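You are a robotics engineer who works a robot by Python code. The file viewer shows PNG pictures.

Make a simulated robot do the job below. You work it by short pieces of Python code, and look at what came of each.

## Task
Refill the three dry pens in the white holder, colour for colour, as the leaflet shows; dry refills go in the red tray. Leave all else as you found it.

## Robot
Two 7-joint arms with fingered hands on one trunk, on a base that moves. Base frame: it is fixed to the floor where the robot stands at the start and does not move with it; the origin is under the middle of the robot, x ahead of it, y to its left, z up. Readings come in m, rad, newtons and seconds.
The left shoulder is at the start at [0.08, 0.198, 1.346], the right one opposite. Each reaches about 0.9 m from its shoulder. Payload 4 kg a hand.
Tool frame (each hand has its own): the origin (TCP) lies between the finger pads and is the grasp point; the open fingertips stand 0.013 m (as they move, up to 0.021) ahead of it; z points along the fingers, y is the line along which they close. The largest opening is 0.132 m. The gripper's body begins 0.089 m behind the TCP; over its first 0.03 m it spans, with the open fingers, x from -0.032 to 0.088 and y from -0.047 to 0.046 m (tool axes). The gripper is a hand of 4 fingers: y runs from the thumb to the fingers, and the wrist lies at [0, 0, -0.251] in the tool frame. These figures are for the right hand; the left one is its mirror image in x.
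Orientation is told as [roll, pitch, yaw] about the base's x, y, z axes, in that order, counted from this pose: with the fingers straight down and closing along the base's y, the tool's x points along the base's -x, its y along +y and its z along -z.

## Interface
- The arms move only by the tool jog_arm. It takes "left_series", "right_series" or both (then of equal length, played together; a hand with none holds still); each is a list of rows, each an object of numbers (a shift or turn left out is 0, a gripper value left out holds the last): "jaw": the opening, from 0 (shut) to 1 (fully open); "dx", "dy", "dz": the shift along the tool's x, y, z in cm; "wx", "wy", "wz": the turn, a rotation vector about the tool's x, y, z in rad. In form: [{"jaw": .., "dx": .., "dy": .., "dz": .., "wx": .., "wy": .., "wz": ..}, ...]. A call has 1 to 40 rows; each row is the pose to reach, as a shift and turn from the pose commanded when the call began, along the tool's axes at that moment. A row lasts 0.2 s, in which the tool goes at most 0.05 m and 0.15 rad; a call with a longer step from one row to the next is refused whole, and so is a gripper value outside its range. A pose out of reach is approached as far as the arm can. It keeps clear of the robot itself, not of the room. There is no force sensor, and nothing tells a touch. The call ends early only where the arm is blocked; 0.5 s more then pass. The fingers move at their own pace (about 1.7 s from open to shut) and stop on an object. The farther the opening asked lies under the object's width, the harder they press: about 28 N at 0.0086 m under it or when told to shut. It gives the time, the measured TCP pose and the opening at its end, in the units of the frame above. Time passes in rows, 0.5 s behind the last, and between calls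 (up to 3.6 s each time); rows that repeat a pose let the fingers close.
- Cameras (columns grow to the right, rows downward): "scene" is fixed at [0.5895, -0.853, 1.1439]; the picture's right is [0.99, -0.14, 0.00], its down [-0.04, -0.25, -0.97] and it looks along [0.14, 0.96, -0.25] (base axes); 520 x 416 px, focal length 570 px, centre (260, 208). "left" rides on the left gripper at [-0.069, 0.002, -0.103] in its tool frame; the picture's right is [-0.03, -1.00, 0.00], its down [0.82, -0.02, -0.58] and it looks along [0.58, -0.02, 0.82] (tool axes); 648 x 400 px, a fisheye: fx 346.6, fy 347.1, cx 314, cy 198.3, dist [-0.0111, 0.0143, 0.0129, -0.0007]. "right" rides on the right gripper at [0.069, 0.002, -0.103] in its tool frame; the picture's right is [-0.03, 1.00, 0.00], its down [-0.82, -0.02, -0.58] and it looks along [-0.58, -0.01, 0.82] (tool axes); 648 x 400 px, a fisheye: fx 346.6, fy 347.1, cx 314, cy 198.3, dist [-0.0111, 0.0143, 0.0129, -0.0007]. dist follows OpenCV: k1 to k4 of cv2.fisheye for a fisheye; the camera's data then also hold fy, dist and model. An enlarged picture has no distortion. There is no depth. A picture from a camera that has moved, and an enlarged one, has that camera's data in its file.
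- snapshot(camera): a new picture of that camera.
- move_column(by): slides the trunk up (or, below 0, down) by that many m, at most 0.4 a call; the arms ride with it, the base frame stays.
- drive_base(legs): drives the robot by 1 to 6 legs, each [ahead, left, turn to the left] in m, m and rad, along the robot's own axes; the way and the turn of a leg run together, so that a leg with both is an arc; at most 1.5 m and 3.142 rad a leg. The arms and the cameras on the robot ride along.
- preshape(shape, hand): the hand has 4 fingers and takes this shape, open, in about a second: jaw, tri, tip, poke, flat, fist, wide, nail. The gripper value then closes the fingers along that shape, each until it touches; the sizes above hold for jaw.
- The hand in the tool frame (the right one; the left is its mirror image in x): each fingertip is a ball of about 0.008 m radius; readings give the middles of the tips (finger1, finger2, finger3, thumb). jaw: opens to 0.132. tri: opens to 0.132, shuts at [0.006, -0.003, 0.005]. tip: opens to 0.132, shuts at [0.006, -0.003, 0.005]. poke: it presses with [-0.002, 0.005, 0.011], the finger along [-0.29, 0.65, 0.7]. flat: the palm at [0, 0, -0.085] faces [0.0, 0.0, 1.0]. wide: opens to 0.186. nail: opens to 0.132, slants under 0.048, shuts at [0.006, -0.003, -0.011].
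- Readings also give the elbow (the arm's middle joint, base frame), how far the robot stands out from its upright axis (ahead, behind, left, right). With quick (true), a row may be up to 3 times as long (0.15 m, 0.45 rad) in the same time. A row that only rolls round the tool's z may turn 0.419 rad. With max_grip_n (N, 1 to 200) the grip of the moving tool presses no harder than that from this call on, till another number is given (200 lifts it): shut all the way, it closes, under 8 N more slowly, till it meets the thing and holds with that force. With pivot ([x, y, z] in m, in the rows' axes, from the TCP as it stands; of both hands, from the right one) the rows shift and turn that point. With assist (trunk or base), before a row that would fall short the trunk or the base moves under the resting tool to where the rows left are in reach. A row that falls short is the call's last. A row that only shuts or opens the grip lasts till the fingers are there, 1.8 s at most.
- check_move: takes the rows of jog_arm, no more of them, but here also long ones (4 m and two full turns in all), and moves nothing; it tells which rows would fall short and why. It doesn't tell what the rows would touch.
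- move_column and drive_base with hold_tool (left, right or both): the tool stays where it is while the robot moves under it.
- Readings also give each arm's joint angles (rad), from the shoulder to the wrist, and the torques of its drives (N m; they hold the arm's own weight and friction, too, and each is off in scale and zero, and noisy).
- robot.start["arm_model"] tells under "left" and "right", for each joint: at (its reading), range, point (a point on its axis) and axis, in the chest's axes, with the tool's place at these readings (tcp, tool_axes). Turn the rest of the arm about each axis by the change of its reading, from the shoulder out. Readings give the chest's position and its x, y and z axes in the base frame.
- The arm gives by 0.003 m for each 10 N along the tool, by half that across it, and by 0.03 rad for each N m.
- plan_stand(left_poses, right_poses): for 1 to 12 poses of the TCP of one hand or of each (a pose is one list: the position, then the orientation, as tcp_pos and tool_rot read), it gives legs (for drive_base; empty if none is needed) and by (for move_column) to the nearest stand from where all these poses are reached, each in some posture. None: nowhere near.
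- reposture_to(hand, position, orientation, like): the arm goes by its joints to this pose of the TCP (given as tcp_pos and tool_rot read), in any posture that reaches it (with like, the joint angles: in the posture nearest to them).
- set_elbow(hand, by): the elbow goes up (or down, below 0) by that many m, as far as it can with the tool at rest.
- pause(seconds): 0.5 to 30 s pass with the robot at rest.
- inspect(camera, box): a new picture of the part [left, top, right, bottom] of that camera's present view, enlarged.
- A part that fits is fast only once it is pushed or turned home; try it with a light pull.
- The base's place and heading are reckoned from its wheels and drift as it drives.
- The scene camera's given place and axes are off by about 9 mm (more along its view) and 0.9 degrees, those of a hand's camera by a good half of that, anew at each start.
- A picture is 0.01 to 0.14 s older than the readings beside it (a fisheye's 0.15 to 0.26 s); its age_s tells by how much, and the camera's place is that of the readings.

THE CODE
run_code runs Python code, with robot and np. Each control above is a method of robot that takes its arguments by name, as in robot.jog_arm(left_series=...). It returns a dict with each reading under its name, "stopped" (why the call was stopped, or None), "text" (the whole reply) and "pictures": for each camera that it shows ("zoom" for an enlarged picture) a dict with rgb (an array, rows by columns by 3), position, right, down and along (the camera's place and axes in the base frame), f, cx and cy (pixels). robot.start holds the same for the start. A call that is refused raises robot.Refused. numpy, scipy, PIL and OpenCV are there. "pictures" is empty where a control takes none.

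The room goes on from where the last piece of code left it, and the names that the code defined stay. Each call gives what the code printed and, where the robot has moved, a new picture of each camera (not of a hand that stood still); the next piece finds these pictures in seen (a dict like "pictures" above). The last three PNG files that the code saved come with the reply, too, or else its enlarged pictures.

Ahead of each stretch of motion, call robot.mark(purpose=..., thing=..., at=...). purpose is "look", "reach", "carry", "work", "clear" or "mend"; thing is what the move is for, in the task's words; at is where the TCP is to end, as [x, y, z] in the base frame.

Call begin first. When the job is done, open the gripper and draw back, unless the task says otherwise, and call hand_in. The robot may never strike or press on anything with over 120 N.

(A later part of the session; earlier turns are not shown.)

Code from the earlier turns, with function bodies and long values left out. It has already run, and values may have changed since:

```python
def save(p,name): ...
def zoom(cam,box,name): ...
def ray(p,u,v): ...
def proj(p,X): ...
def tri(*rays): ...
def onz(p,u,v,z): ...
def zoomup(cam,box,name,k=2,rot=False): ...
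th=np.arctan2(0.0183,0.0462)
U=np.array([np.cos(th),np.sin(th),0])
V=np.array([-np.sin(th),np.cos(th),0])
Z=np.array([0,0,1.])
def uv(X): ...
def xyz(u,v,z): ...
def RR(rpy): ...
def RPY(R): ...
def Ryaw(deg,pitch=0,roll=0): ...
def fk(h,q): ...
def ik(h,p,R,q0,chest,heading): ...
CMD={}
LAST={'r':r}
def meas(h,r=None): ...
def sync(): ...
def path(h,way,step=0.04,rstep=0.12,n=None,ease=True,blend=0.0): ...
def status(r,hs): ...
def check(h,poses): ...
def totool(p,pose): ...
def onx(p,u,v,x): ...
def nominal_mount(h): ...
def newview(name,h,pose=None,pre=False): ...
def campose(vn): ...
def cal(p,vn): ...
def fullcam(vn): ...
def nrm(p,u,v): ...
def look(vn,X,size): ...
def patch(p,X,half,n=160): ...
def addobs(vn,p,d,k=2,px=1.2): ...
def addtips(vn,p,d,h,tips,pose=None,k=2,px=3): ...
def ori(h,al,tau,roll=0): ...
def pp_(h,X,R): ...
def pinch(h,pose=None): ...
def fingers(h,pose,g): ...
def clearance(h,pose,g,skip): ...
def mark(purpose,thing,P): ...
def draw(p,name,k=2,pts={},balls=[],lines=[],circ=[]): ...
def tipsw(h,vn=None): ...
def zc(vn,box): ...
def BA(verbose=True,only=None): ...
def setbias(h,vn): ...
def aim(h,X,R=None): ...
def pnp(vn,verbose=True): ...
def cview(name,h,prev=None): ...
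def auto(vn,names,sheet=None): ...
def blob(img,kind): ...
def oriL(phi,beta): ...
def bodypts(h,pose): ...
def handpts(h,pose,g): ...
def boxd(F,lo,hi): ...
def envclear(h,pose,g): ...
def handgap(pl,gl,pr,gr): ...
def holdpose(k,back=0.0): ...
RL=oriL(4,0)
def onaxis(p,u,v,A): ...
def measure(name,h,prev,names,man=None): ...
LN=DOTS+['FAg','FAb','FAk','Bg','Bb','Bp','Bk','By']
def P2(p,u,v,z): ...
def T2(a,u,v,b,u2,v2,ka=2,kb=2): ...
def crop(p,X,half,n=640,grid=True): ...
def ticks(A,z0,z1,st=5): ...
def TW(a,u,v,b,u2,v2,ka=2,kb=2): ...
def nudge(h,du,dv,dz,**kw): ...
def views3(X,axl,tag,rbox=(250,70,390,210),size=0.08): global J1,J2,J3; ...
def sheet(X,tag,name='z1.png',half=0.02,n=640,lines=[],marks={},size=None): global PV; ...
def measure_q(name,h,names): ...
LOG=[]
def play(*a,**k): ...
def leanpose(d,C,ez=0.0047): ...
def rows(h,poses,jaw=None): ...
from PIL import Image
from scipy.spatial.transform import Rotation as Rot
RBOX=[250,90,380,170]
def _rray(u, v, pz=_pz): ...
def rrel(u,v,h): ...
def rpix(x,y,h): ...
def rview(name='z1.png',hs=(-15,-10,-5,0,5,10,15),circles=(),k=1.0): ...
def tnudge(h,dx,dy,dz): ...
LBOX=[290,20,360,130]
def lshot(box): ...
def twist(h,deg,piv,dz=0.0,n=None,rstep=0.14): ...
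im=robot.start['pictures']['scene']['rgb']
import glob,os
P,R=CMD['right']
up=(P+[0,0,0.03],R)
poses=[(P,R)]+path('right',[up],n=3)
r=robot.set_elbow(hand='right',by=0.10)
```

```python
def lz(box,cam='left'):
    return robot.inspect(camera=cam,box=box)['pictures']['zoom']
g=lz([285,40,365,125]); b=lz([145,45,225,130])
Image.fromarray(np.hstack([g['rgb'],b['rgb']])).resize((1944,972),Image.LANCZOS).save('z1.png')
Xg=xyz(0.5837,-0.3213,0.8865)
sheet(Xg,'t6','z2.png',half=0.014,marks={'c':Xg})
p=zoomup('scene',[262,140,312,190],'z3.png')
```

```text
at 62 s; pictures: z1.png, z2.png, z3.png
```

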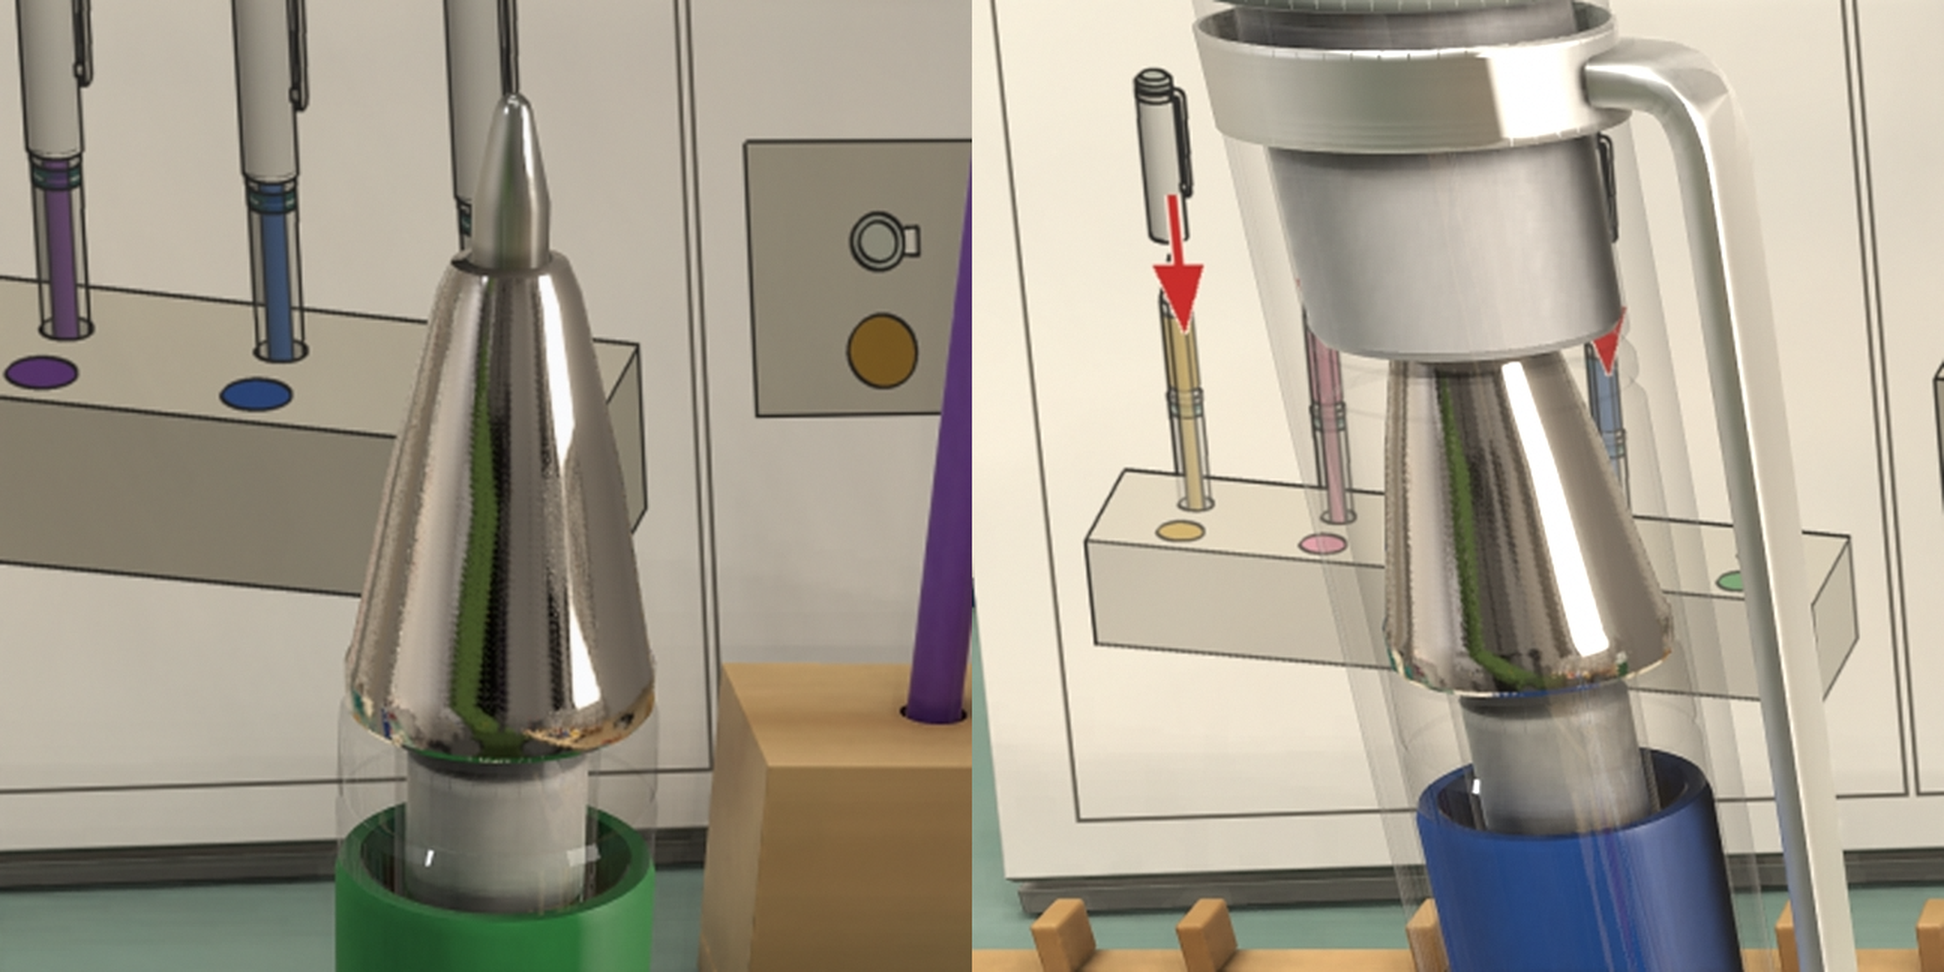

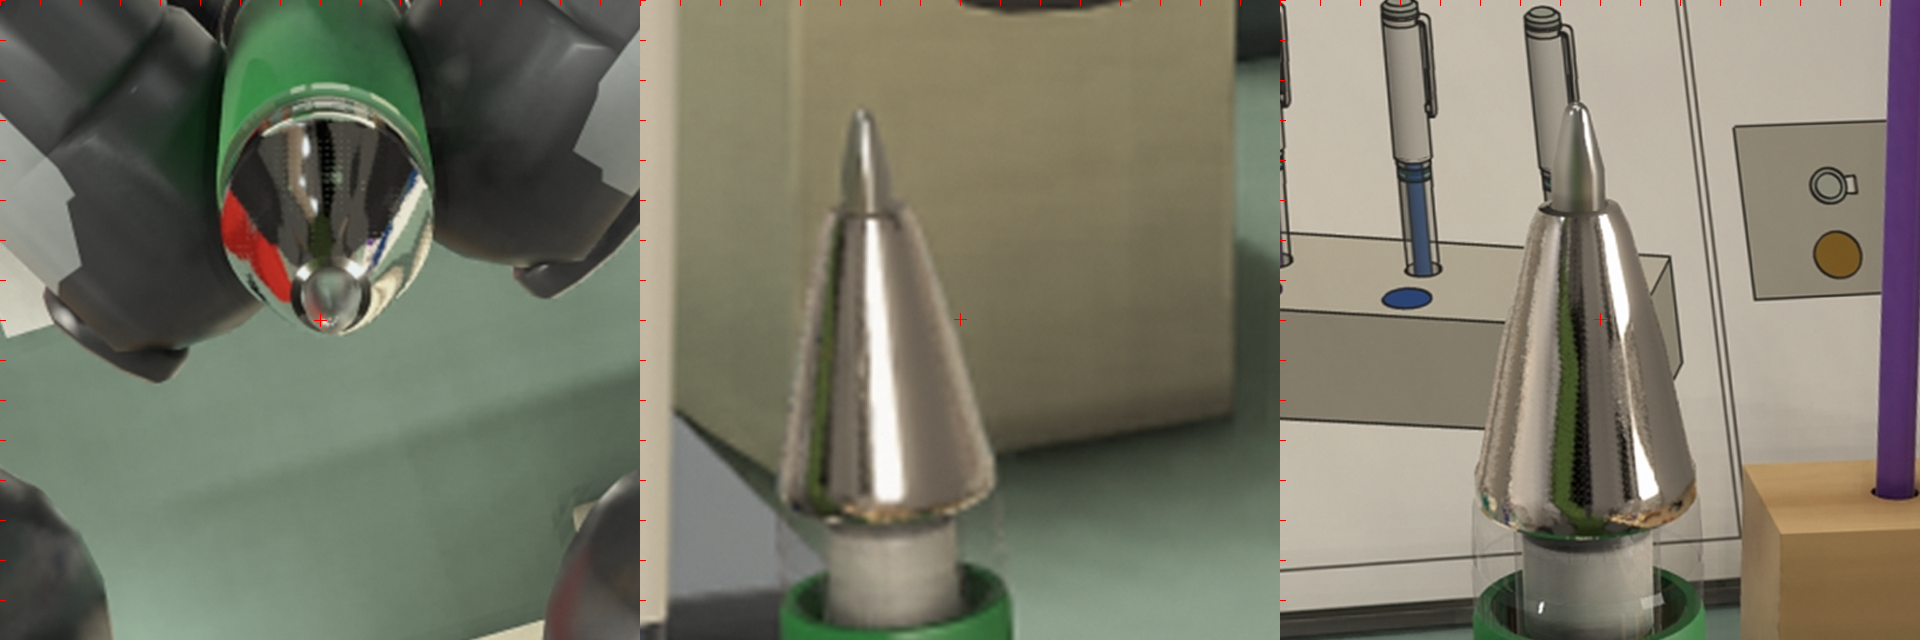

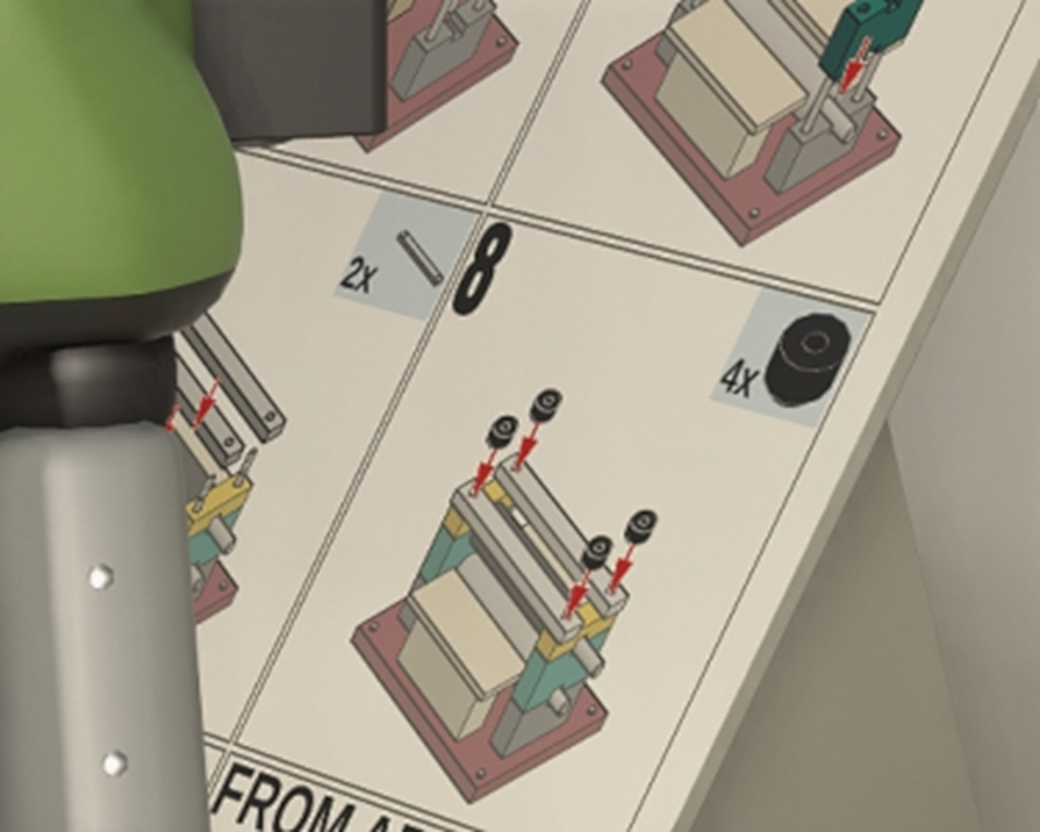

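```python
for l in LOG:
    print(round(l['time'],1),'L',np.round(l['left_joint torques'],2).tolist(),'R',np.round(l['right_joint torques'],2).tolist(), l['left_finger_gap'],l['right_finger_gap'])
print(LAST['r']['text'])
print(robot.start['arm_model']['right'])
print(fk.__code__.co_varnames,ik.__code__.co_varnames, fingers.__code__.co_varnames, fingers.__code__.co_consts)
```

```text
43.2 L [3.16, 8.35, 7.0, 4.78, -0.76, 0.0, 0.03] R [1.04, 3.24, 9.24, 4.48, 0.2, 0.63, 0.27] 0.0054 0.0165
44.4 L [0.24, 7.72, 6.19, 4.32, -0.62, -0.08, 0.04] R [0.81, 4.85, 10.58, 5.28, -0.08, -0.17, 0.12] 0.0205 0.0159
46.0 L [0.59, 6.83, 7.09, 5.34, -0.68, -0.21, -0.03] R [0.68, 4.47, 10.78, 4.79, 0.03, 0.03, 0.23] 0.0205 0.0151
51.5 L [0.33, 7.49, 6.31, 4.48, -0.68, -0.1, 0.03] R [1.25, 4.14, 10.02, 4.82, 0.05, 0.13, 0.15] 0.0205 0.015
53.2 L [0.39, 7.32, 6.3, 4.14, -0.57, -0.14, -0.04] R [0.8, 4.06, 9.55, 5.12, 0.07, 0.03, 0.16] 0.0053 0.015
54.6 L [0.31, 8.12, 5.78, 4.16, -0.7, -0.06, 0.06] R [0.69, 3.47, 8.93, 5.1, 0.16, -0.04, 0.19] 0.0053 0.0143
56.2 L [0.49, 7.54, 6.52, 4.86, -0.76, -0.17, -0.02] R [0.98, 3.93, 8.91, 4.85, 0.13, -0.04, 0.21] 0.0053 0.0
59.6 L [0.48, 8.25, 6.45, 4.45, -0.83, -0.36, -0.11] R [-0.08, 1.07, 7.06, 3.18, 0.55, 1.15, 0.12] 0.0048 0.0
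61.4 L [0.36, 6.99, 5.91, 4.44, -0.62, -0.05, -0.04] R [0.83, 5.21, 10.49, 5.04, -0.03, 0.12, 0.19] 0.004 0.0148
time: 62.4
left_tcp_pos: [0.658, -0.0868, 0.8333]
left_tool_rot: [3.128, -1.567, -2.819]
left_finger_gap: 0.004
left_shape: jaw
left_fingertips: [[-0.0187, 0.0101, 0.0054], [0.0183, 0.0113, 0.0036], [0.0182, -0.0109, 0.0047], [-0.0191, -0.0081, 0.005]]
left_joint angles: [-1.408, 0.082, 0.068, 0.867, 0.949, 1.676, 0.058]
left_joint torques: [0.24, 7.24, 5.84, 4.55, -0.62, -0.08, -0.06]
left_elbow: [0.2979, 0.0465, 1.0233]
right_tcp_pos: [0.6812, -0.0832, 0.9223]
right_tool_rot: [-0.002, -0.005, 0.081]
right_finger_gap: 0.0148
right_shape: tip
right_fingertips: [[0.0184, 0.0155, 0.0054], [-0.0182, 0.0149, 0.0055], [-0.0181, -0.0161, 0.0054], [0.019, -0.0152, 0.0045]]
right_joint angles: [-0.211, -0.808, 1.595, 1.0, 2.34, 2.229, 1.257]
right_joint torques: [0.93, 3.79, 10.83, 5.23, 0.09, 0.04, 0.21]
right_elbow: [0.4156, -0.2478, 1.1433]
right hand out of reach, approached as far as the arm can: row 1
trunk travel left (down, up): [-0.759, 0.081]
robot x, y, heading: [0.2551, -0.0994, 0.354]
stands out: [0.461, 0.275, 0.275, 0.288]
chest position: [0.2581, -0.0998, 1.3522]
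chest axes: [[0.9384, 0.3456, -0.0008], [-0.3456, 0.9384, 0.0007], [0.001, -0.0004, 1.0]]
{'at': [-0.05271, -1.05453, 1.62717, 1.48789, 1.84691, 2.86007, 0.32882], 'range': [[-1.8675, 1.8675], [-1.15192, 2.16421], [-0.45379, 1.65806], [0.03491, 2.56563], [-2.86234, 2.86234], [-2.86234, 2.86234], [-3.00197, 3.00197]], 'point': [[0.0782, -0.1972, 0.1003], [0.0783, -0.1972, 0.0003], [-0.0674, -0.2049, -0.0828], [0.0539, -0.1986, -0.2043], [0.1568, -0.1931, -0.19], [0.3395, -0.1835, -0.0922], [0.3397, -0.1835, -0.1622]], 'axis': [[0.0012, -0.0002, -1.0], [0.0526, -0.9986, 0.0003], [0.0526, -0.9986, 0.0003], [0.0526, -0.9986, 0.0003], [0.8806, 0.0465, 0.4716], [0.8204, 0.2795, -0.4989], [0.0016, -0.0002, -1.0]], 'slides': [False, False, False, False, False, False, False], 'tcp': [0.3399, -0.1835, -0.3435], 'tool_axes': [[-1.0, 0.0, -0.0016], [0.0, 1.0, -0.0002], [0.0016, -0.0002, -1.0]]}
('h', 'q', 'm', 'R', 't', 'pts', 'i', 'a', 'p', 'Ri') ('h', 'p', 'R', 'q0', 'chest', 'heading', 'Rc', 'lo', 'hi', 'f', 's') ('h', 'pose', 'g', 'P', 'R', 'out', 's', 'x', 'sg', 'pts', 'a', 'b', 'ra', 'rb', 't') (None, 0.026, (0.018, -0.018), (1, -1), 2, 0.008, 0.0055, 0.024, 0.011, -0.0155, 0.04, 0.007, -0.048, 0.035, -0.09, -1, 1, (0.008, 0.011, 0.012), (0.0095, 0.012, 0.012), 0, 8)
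at 62 s; pictures: none, as the robot has not moved
```

```python
LB=np.array([0.0005,0.0012,0.0009])   # true minus commanded, left pinch (u,v,z)
def vec(a): return a[0]*U+a[1]*V+a[2]*Z
def lpose(Cup,lu=0.0,lv=0.0,back=0.0005):
    "left pose with the upper pinch on the axis point Cup (the barrel 'back' toward the palm)"
    d=lu*U+lv*V+Z; d/=np.linalg.norm(d)
    R=Rot.from_rotvec(np.cross(Z,d)).as_matrix()@RL
    return pp_('left',Cup+back*U-vec(LB),R)
Cup=xyz(0.5818,-0.3218,0.8525)
lp=lpose(Cup,-0.056,0.0)
AL=np.degrees(th)-90
RU=ori('right',AL,0)
hov=pp_('right',xyz(0.5856,-0.3228,0.917),RU)
rp=path('right',[hov],rstep=0.14)
n=len(rp)
lposes=[CMD['left']]*2+path('left',[lp],n=3); lposes+=[lp]*(n+1-len(lposes))
mark('mend','green pen barrel',lp[0])
r=play(left=lposes,right=rp+[hov],ljaw=0.15,rjaw=0.115)
measure('L','left',None,LN)
sheet(Cup,'t7','z1.png',half=0.03,marks={'c':Cup})
```

```text
left t 65.0 uvz [ 0.5774 -0.3214  0.8318] err mm(uvz) [ 0.1  1.2 -1.5] rot err [ 0.003 -0.001  0.001] gap 0.0201
  tips [[-0.0179, 0.0173, 0.0043], [0.018, 0.0178, 0.0049], [0.0183, -0.0181, 0.005], [-0.0185, -0.018, 0.005]] 
  q [-1.415, 0.133, 0.047, 0.766, 0.873, 1.735, 0.103] chest [0.258, -0.0998, 1.3526]
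right t 65.0 uvz [ 0.5838 -0.3431  0.9224] err mm(uvz) [-1.8 -1.6  0.4] rot err [ 0.004 -0.002 -0.005] gap 0.0148
  tips [[0.0184, 0.0155, 0.0054], [-0.0182, 0.0149, 0.0055], [-0.0181, -0.0161, 0.0054], [0.019, -0.0152, 0.0045]] 
  q [-0.169, -0.716, 1.281, 1.354, 2.176, 2.473, 2.327] chest [0.258, -0.0998, 1.3526]
L auto ['dotg', 'dotp', 'dotk', 'FAb', 'FAk', 'Bb', 'Bp', 'Bk', 'By']
L e [0.4 1.5 0.9 3.3 0.9 2.5] sd [0.1 0.1 0.2 1.1 0.5 0.4] res {'dotg': 0.4, 'dotp': 0.2, 'dotk': 0.4, 'FAb': 0.4, 'FAk': 0.2, 'Bb': 0.0, 'Bp': 0.2, 'Bk': 0.1, 'By': 0.3}
true pinch [ 0.5827 -0.3218  0.8525] minus cmd [0.9 1.2 0.9]
at 65 s; pictures: scene, right, left, z1.png
```

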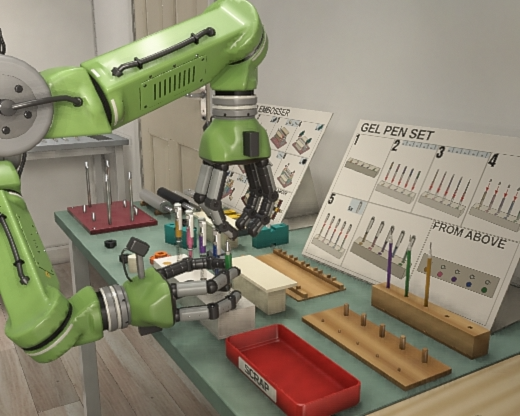

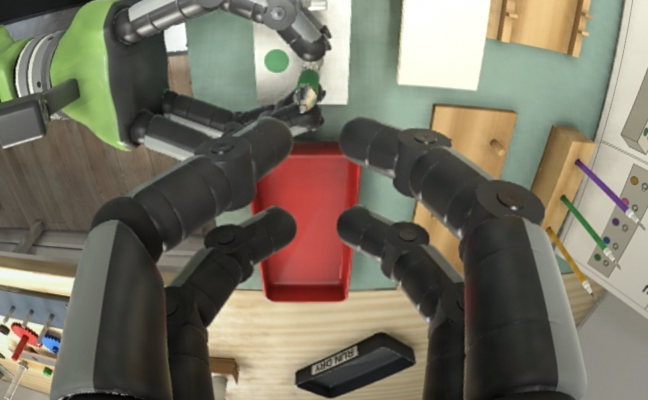

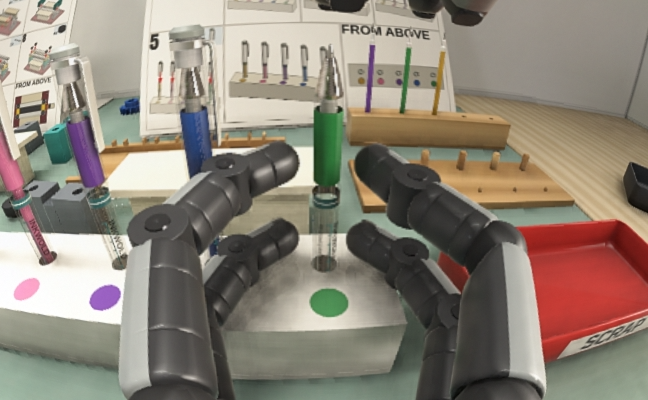

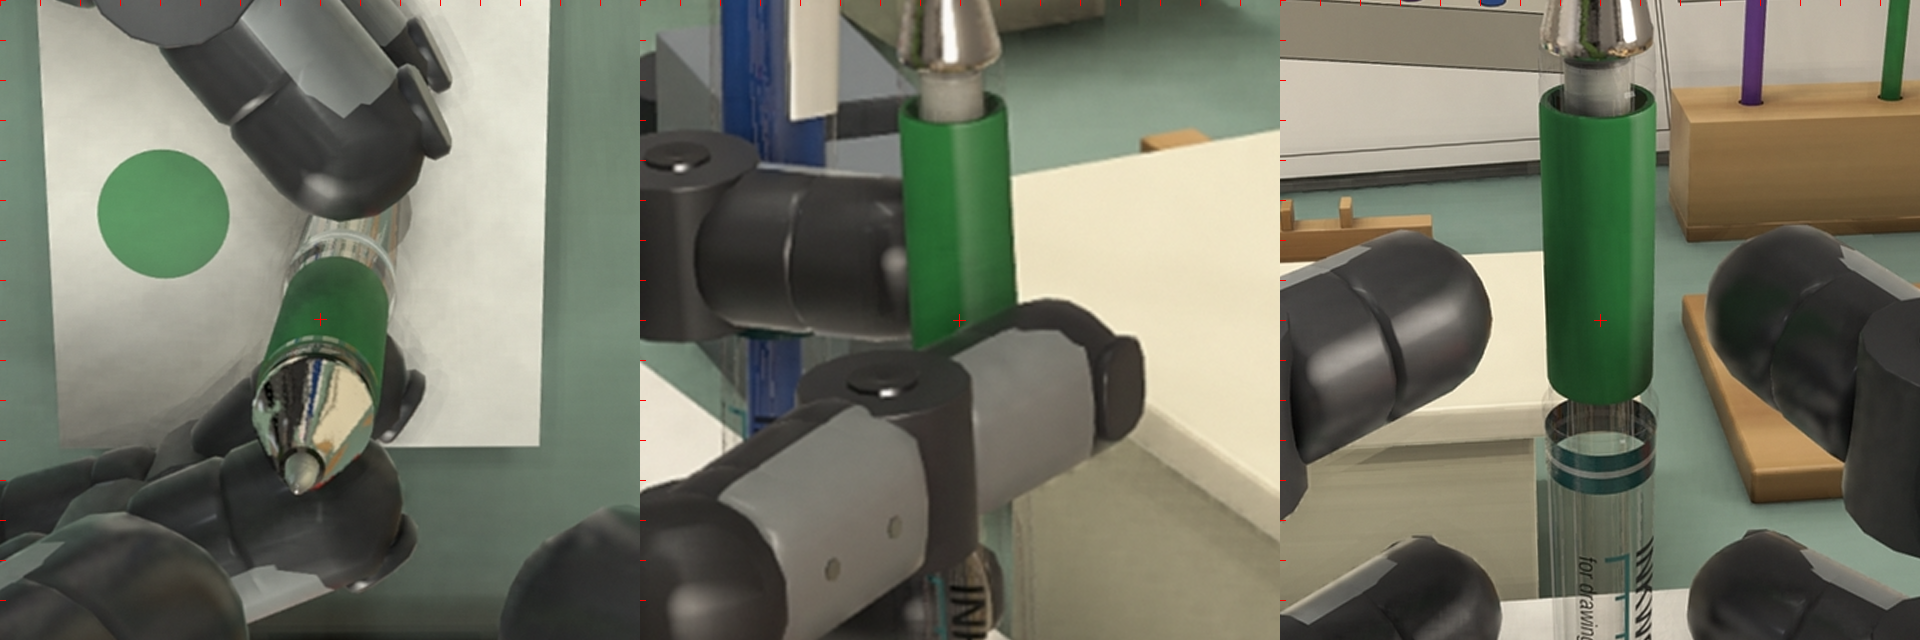

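```python
lp2=lpose(xyz(0.5856,-0.3225,0.8525),0,0,back=0.0002)
Xc=xyz(0.5856,-0.3225,0.8868)
tg=pp_('right',Xc+0.0005*U,RU)
lposes=[CMD['left']]+path('left',[lp2],n=3); lposes+=[lp2]*4
rposes=[CMD['right']]*3+path('right',[tg],n=4)+[tg]
mark('reach','cone of the green pen',tg[0])
r=play(left=lposes,right=rposes,ljaw=[0]*8,rjaw=[0.115]*8,max_grip_n=20)
print(r['left_joint torques'],r['right_joint torques'])
rview('z2.png',circles=[(-7.5,4.6),(5.0,1.8)],k=0.7)
sheet(Xc,'t8','z1.png',half=0.02,marks={'c':Xc})
```

```text
left t 67.2 uvz [ 0.5797 -0.3224  0.8335] err mm(uvz) [-0.1  1.  -0.1] rot err [ 0.005 -0.001 -0.   ] gap 0.0065
  tips [[-0.0183, 0.0096, 0.0053], [0.0175, 0.0095, 0.0052], [0.0181, -0.0111, 0.0044], [-0.0191, -0.0089, 0.0032]] 
  q [-1.41, 0.073, 0.087, 0.855, 0.951, 1.677, 0.054] chest [0.2582, -0.0997, 1.3521]
right t 67.2 uvz [ 0.5846 -0.3432  0.8905] err mm(uvz) [-1.5 -2.  -1.3] rot err [-0.001 -0.008 -0.004] gap 0.0148
  tips [[0.0184, 0.0155, 0.0054], [-0.0182, 0.0149, 0.0055], [-0.0181, -0.0161, 0.0054], [0.019, -0.0152, 0.0045]] 
  q [-0.173, -0.684, 1.194, 1.342, 2.267, 2.34, 2.423] chest [0.2582, -0.0997, 1.3521]
[-0.02, 7.34, 5.18, 3.83, -0.33, -0.1, 0.11] [0.85, 3.7, 9.8, 5.42, 0.17, -0.02, 0.21]
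at 67 s; pictures: scene, right, left, z2.png, z1.png
```

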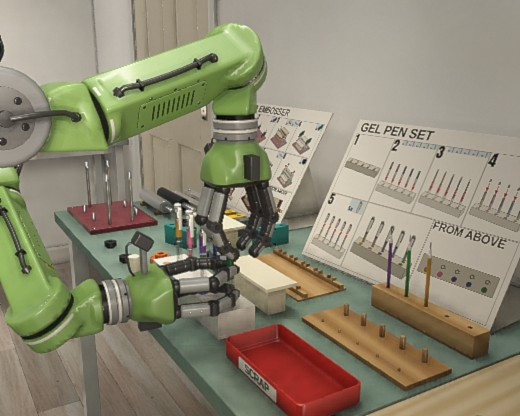

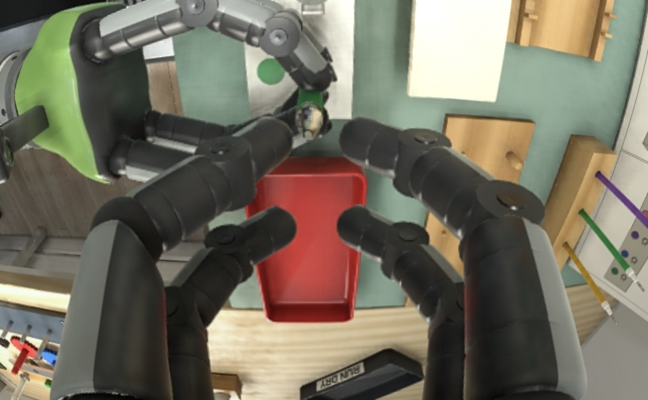

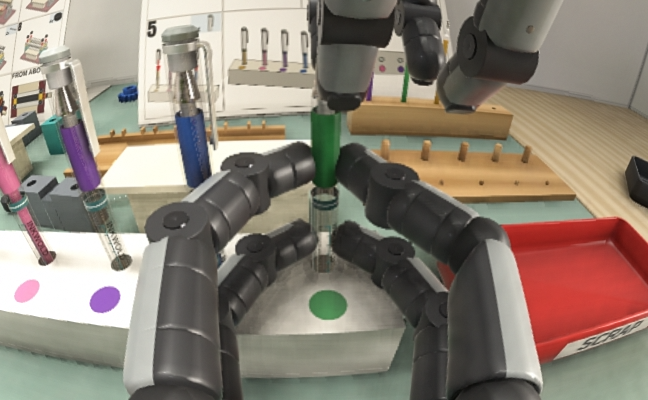

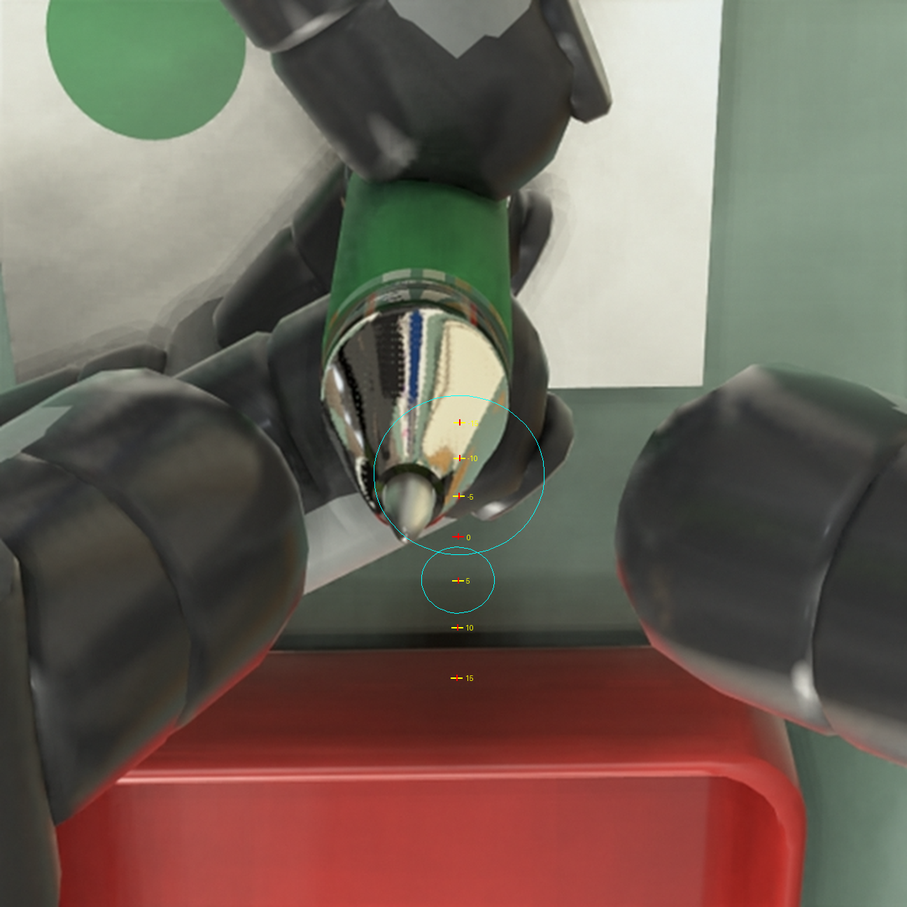

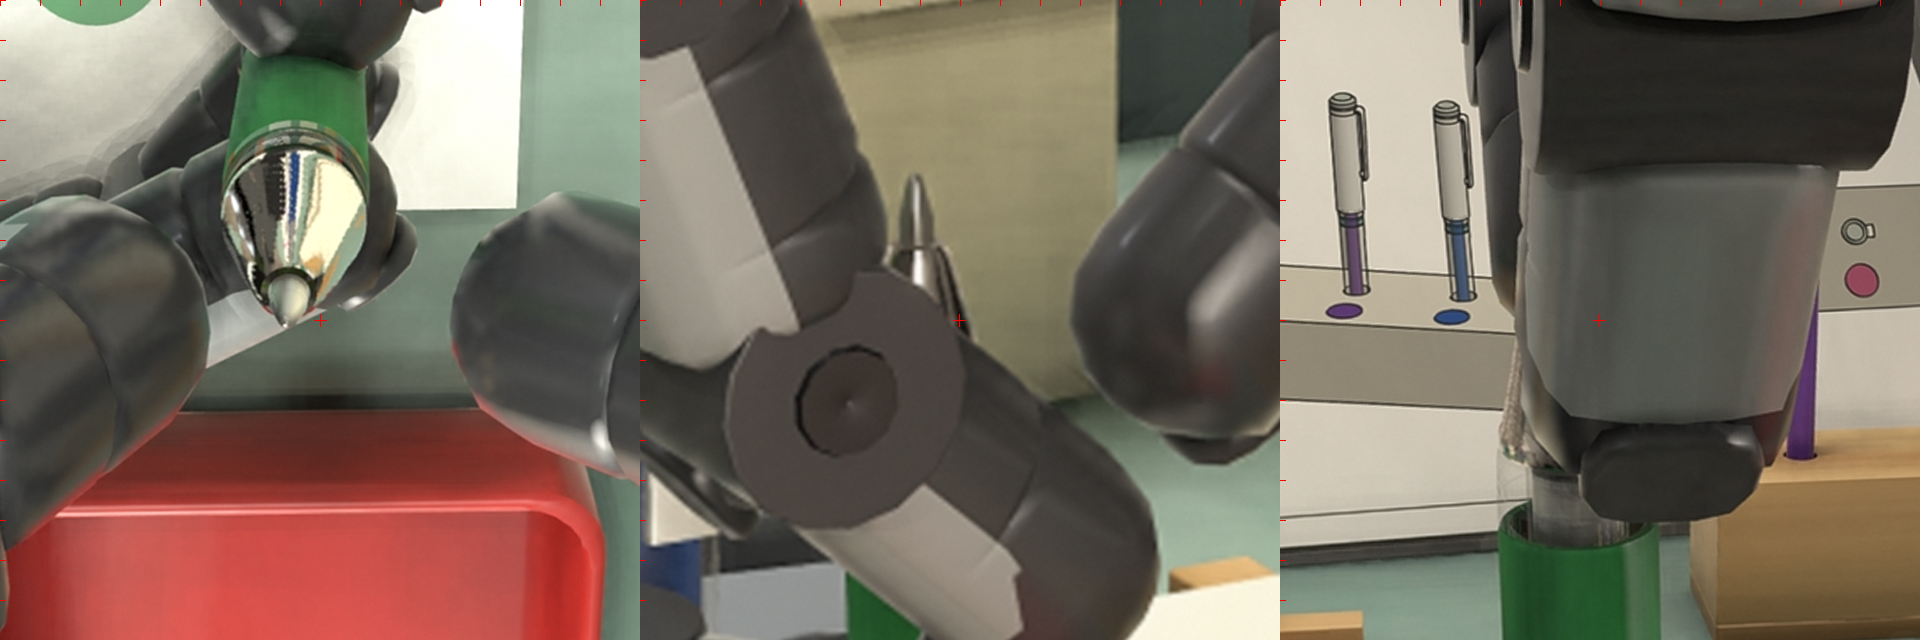

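```python
print(rrel(405/0.7,540/0.7,9.7),rrel(411/0.7,497/0.7,5.2))
t1=tnudge('right',4.4,-3.0,0)
r=play(right=[tnudge('right',2.6,-1.8,0),t1,t1])
rview('z2.png',circles=[(-7.3,4.6),(5.2,1.8)],k=0.7)
sheet(Xc,'t9','z1.png',half=0.02,marks={'c':Xc})
```

```text
[ 4.47 -2.32] [ 4.6  -2.14]
right t 68.1 uvz [ 0.5819 -0.3381  0.8909] err mm(uvz) [-1.2 -1.3 -0.9] rot err [-0.    -0.008 -0.001] gap 0.0148
  tips [[0.0184, 0.0155, 0.0054], [-0.0182, 0.0149, 0.0055], [-0.0181, -0.0161, 0.0054], [0.019, -0.0152, 0.0045]] 
  q [-0.19, -0.693, 1.19, 1.356, 2.267, 2.34, 2.44] chest [0.2581, -0.0997, 1.3521]
at 68 s; pictures: scene, right, z2.png, z1.png
```

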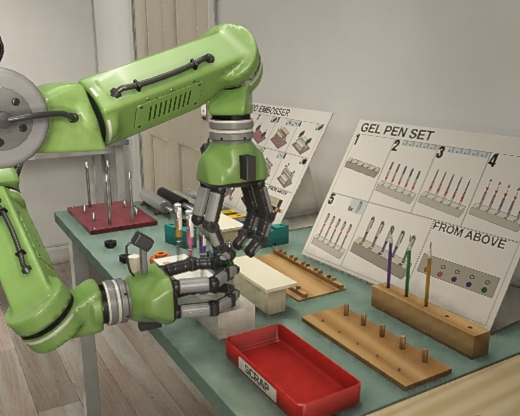

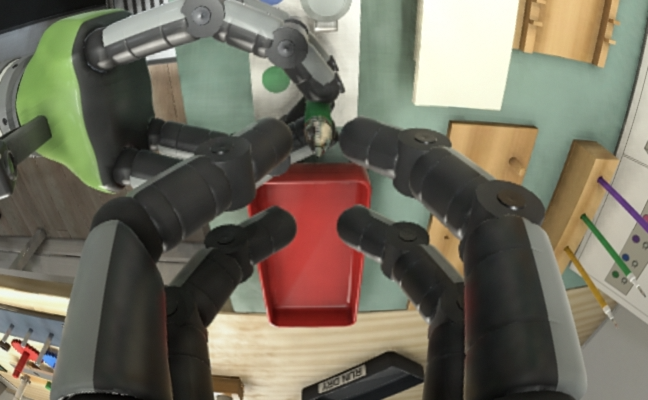

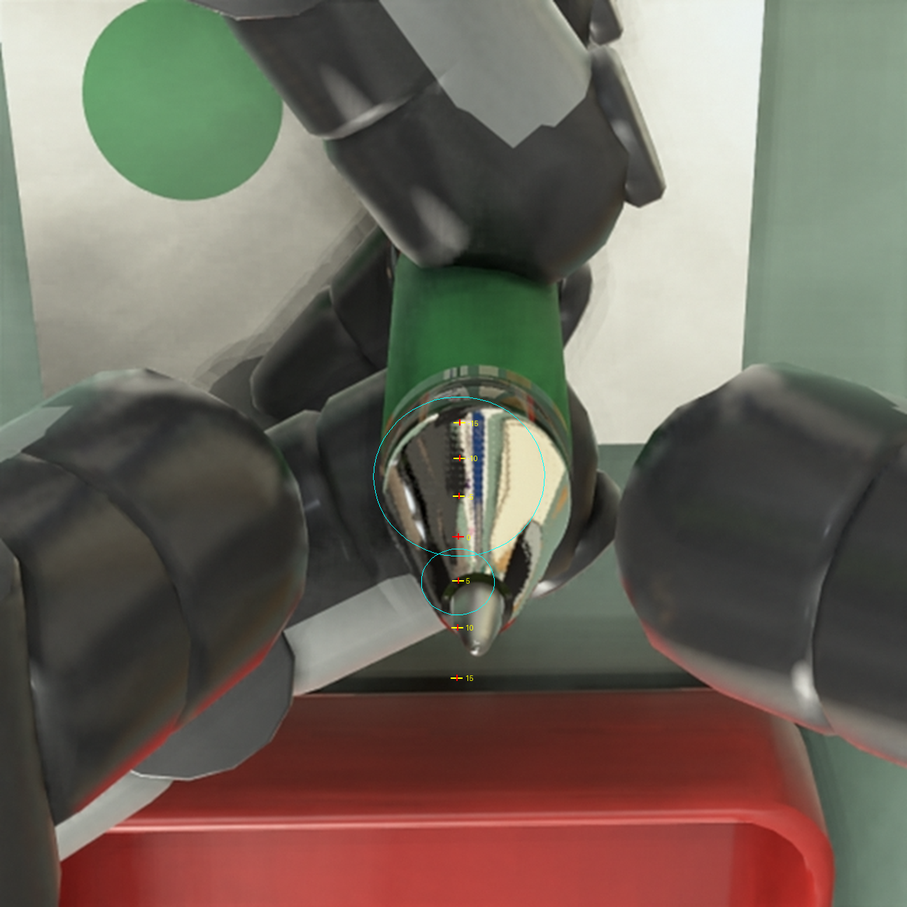

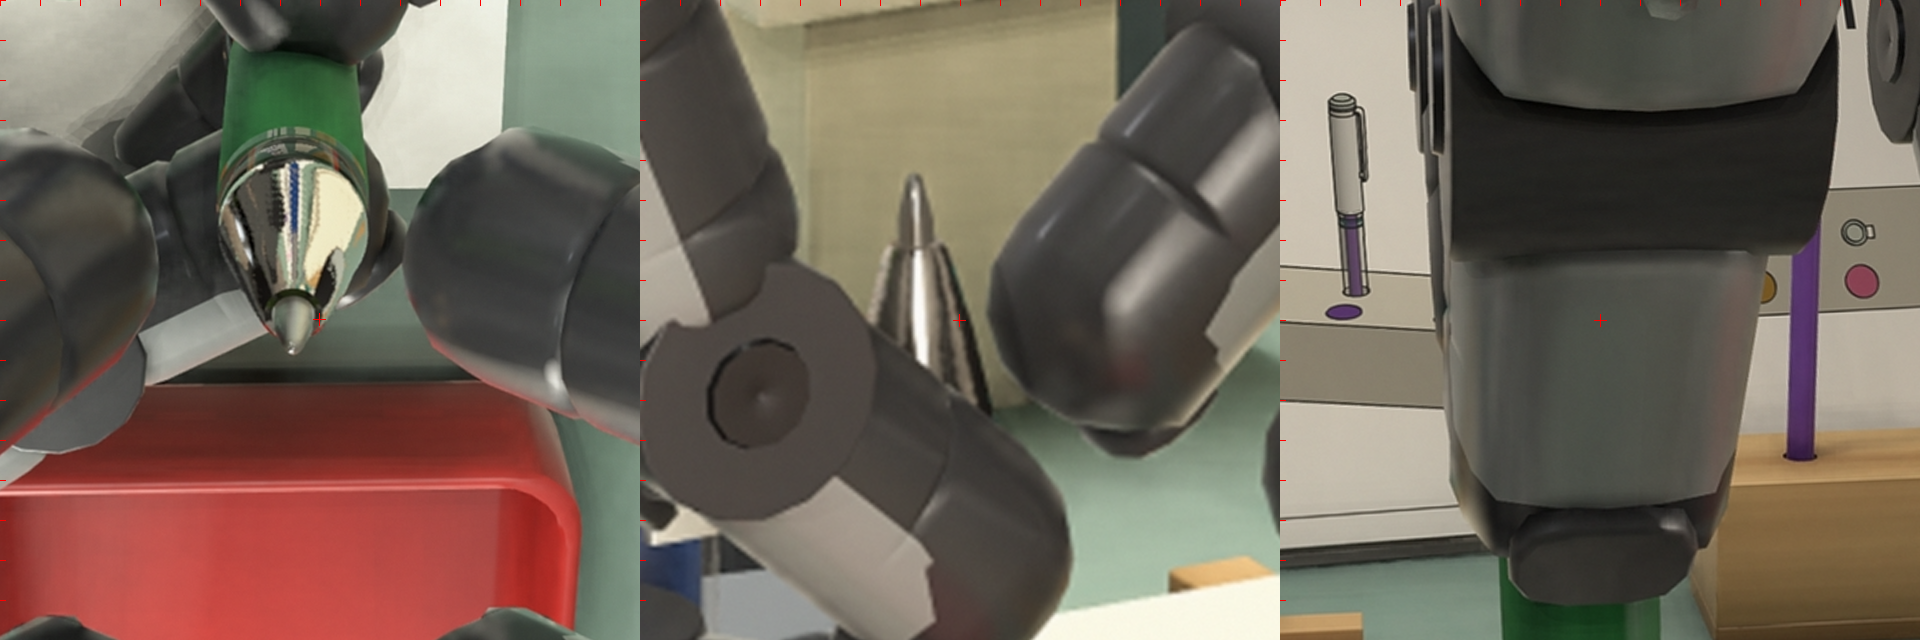

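```python
q=robot.inspect(camera='right',box=RBOX); print(q['text'], q['pictures']['zoom']['age_s'])
q=robot.snapshot(camera='left'); print(q['text'], q['pictures']['left']['age_s'])
rview('z2.png',circles=[(-7.3,4.6),(5.2,1.8)],k=0.7)
sheet(Xc,'t9','z1.png',half=0.02,marks={'c':Xc})
```

```text
4.76 times; it has an f, cx and cy of its own 0.225
taken 0.222
at 68 s; pictures: z2.png, z1.png
```

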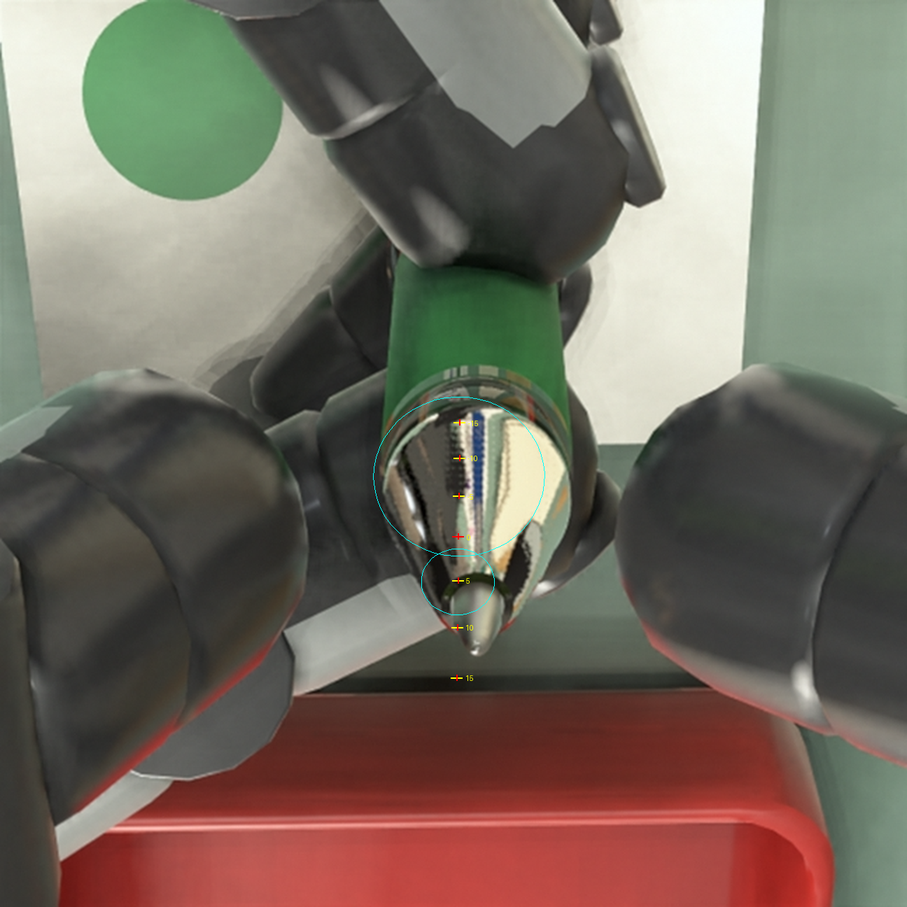

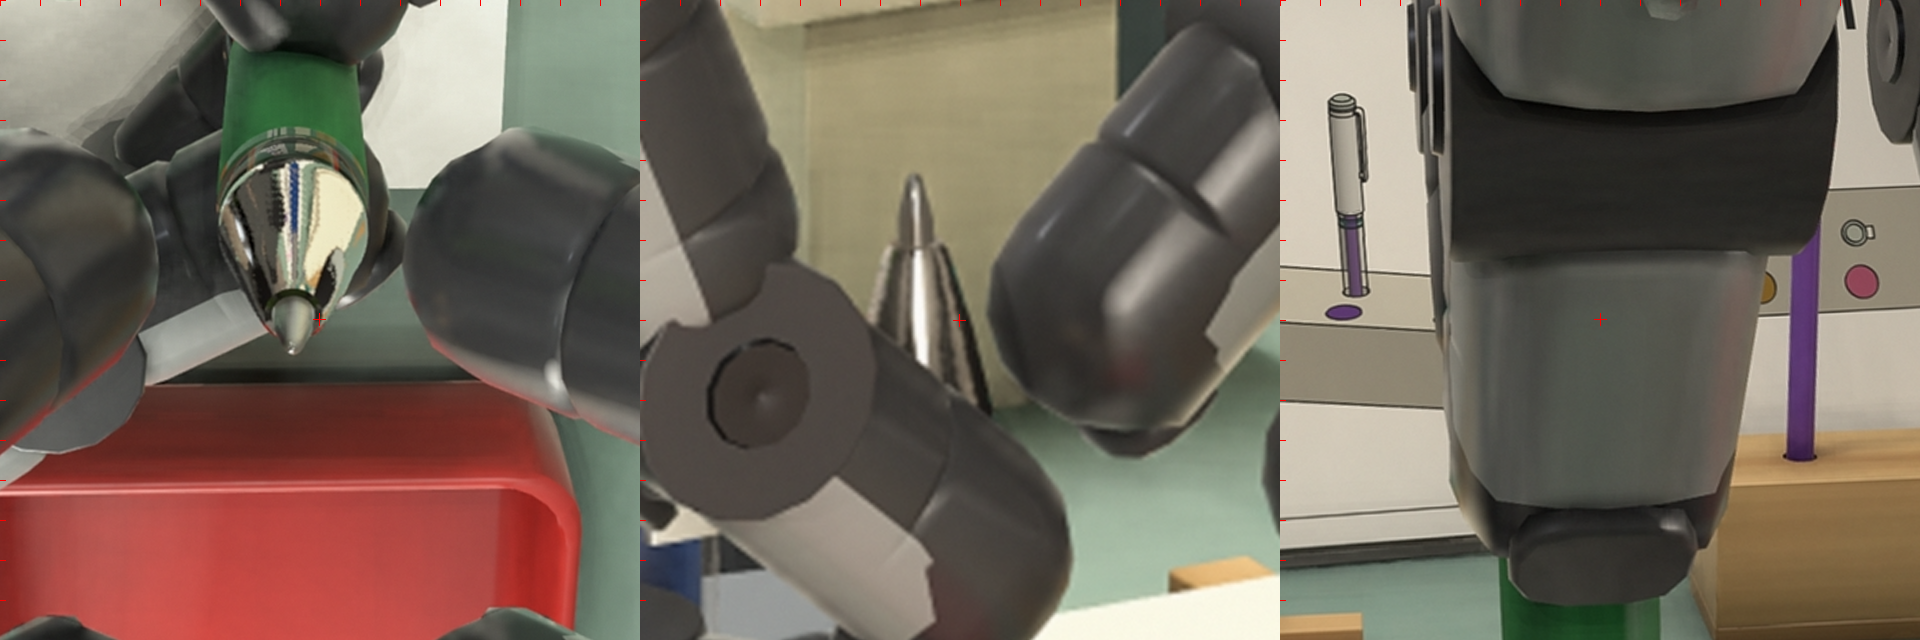

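```python
a=robot.inspect(camera='right',box=RBOX)['pictures']['zoom']['rgb']; al_=lshot(LBOX)
def wait(s=0.5):
    r=robot.pause(seconds=s); LAST['r']=r; LOG.append({k:v for k,v in r.items() if k not in('pictures','text')}); return r
r=wait()
b=robot.inspect(camera='right',box=RBOX)['pictures']['zoom']['rgb']; bl_=lshot(LBOX)
print(r['time'],r['left_joint torques'],r['right_joint torques'],uv(r['right_tcp_pos']))
Image.fromarray(np.vstack([np.hstack([a,b]),np.hstack([al_,bl_])])).save('z1.png')
```

```text
68.6 [-0.06, 6.77, 5.3, 3.77, -0.27, -0.08, 0.03] [0.97, 3.78, 10.17, 5.03, 0.07, 0.06, 0.17] [ 0.5819 -0.3383  0.891 ]
at 69 s; pictures: scene, z1.png
```

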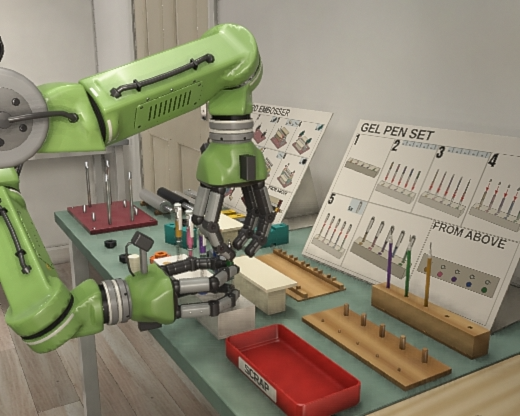

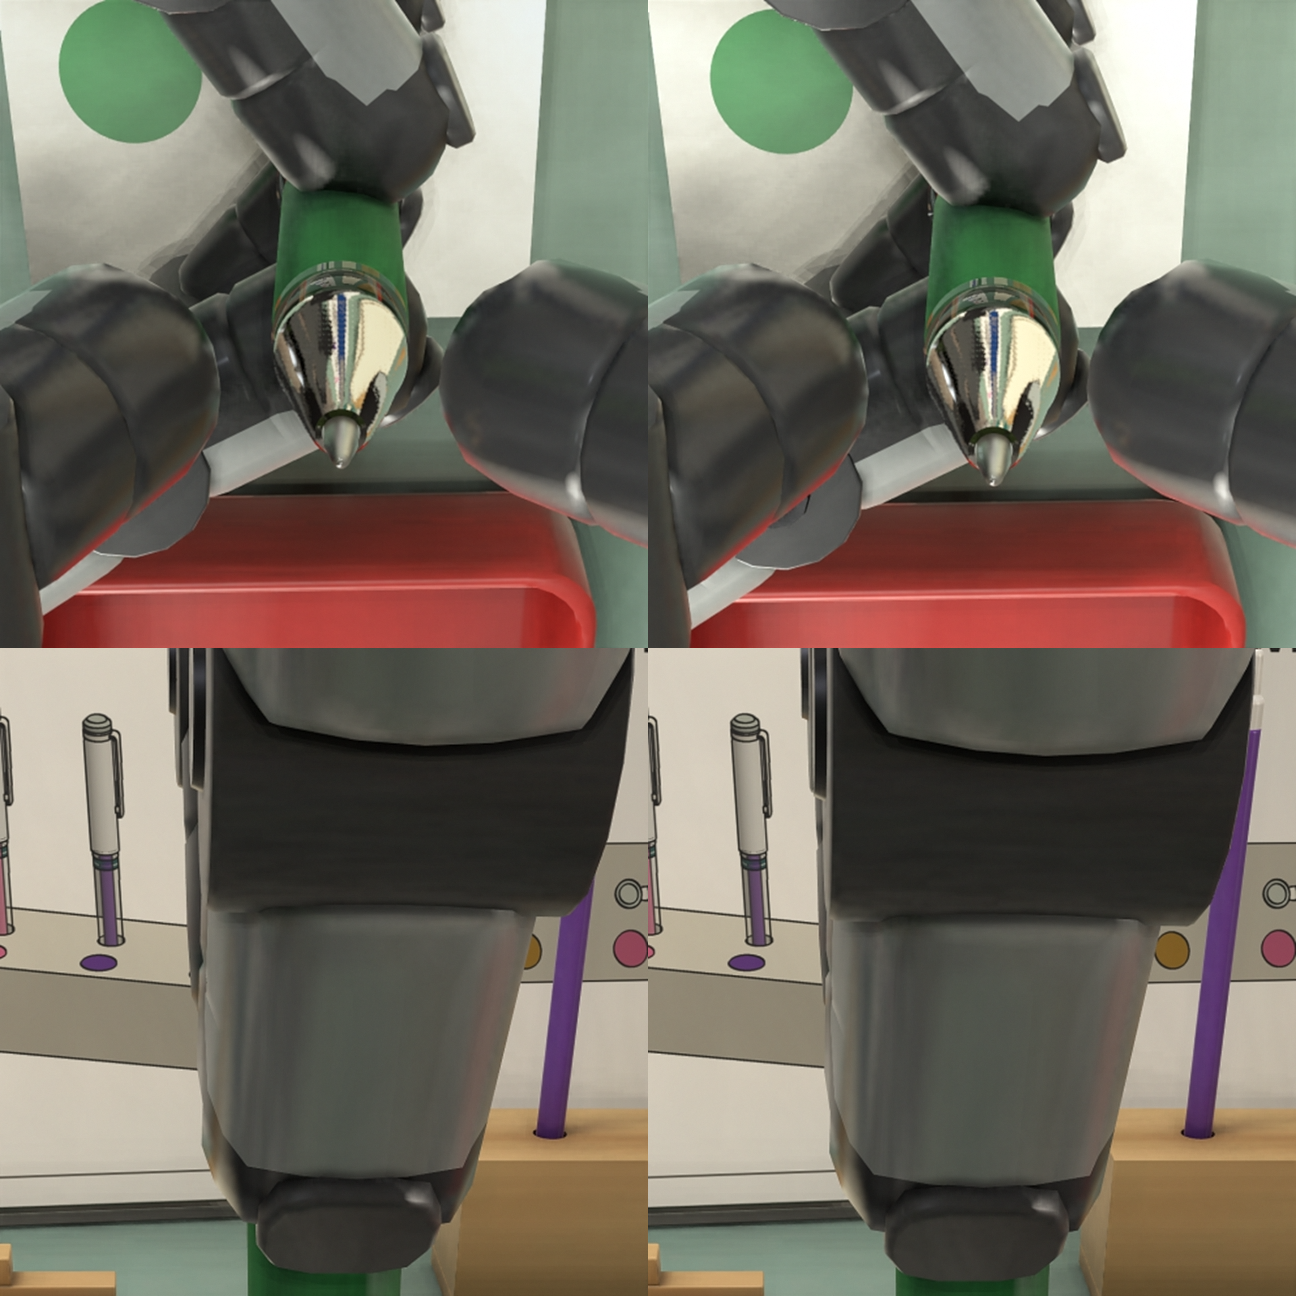

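```python
e=rrel(688,964,10.2); print(e)
t1=tnudge('right',e[0],0,0)
r=play(right=[t1]); wait()
rview('z2.png',circles=[(-7.0,4.6),(5.6,1.8)],k=0.7)
sheet(Xc,'t9','z1.png',half=0.02,marks={'c':Xc})
```

```text
[-2.48  1.1 ]
right t 69.2 uvz [ 0.5813 -0.342   0.8905] err mm(uvz) [-1.8 -2.7 -1.3] rot err [-0.    -0.008 -0.002] gap 0.0148
  tips [[0.0184, 0.0155, 0.0054], [-0.0182, 0.0149, 0.0055], [-0.0181, -0.0161, 0.0054], [0.019, -0.0152, 0.0045]] 
  q [-0.182, -0.698, 1.194, 1.358, 2.267, 2.344, 2.429] chest [0.2581, -0.0997, 1.3521]
at 70 s; pictures: scene, z2.png, z1.png
```

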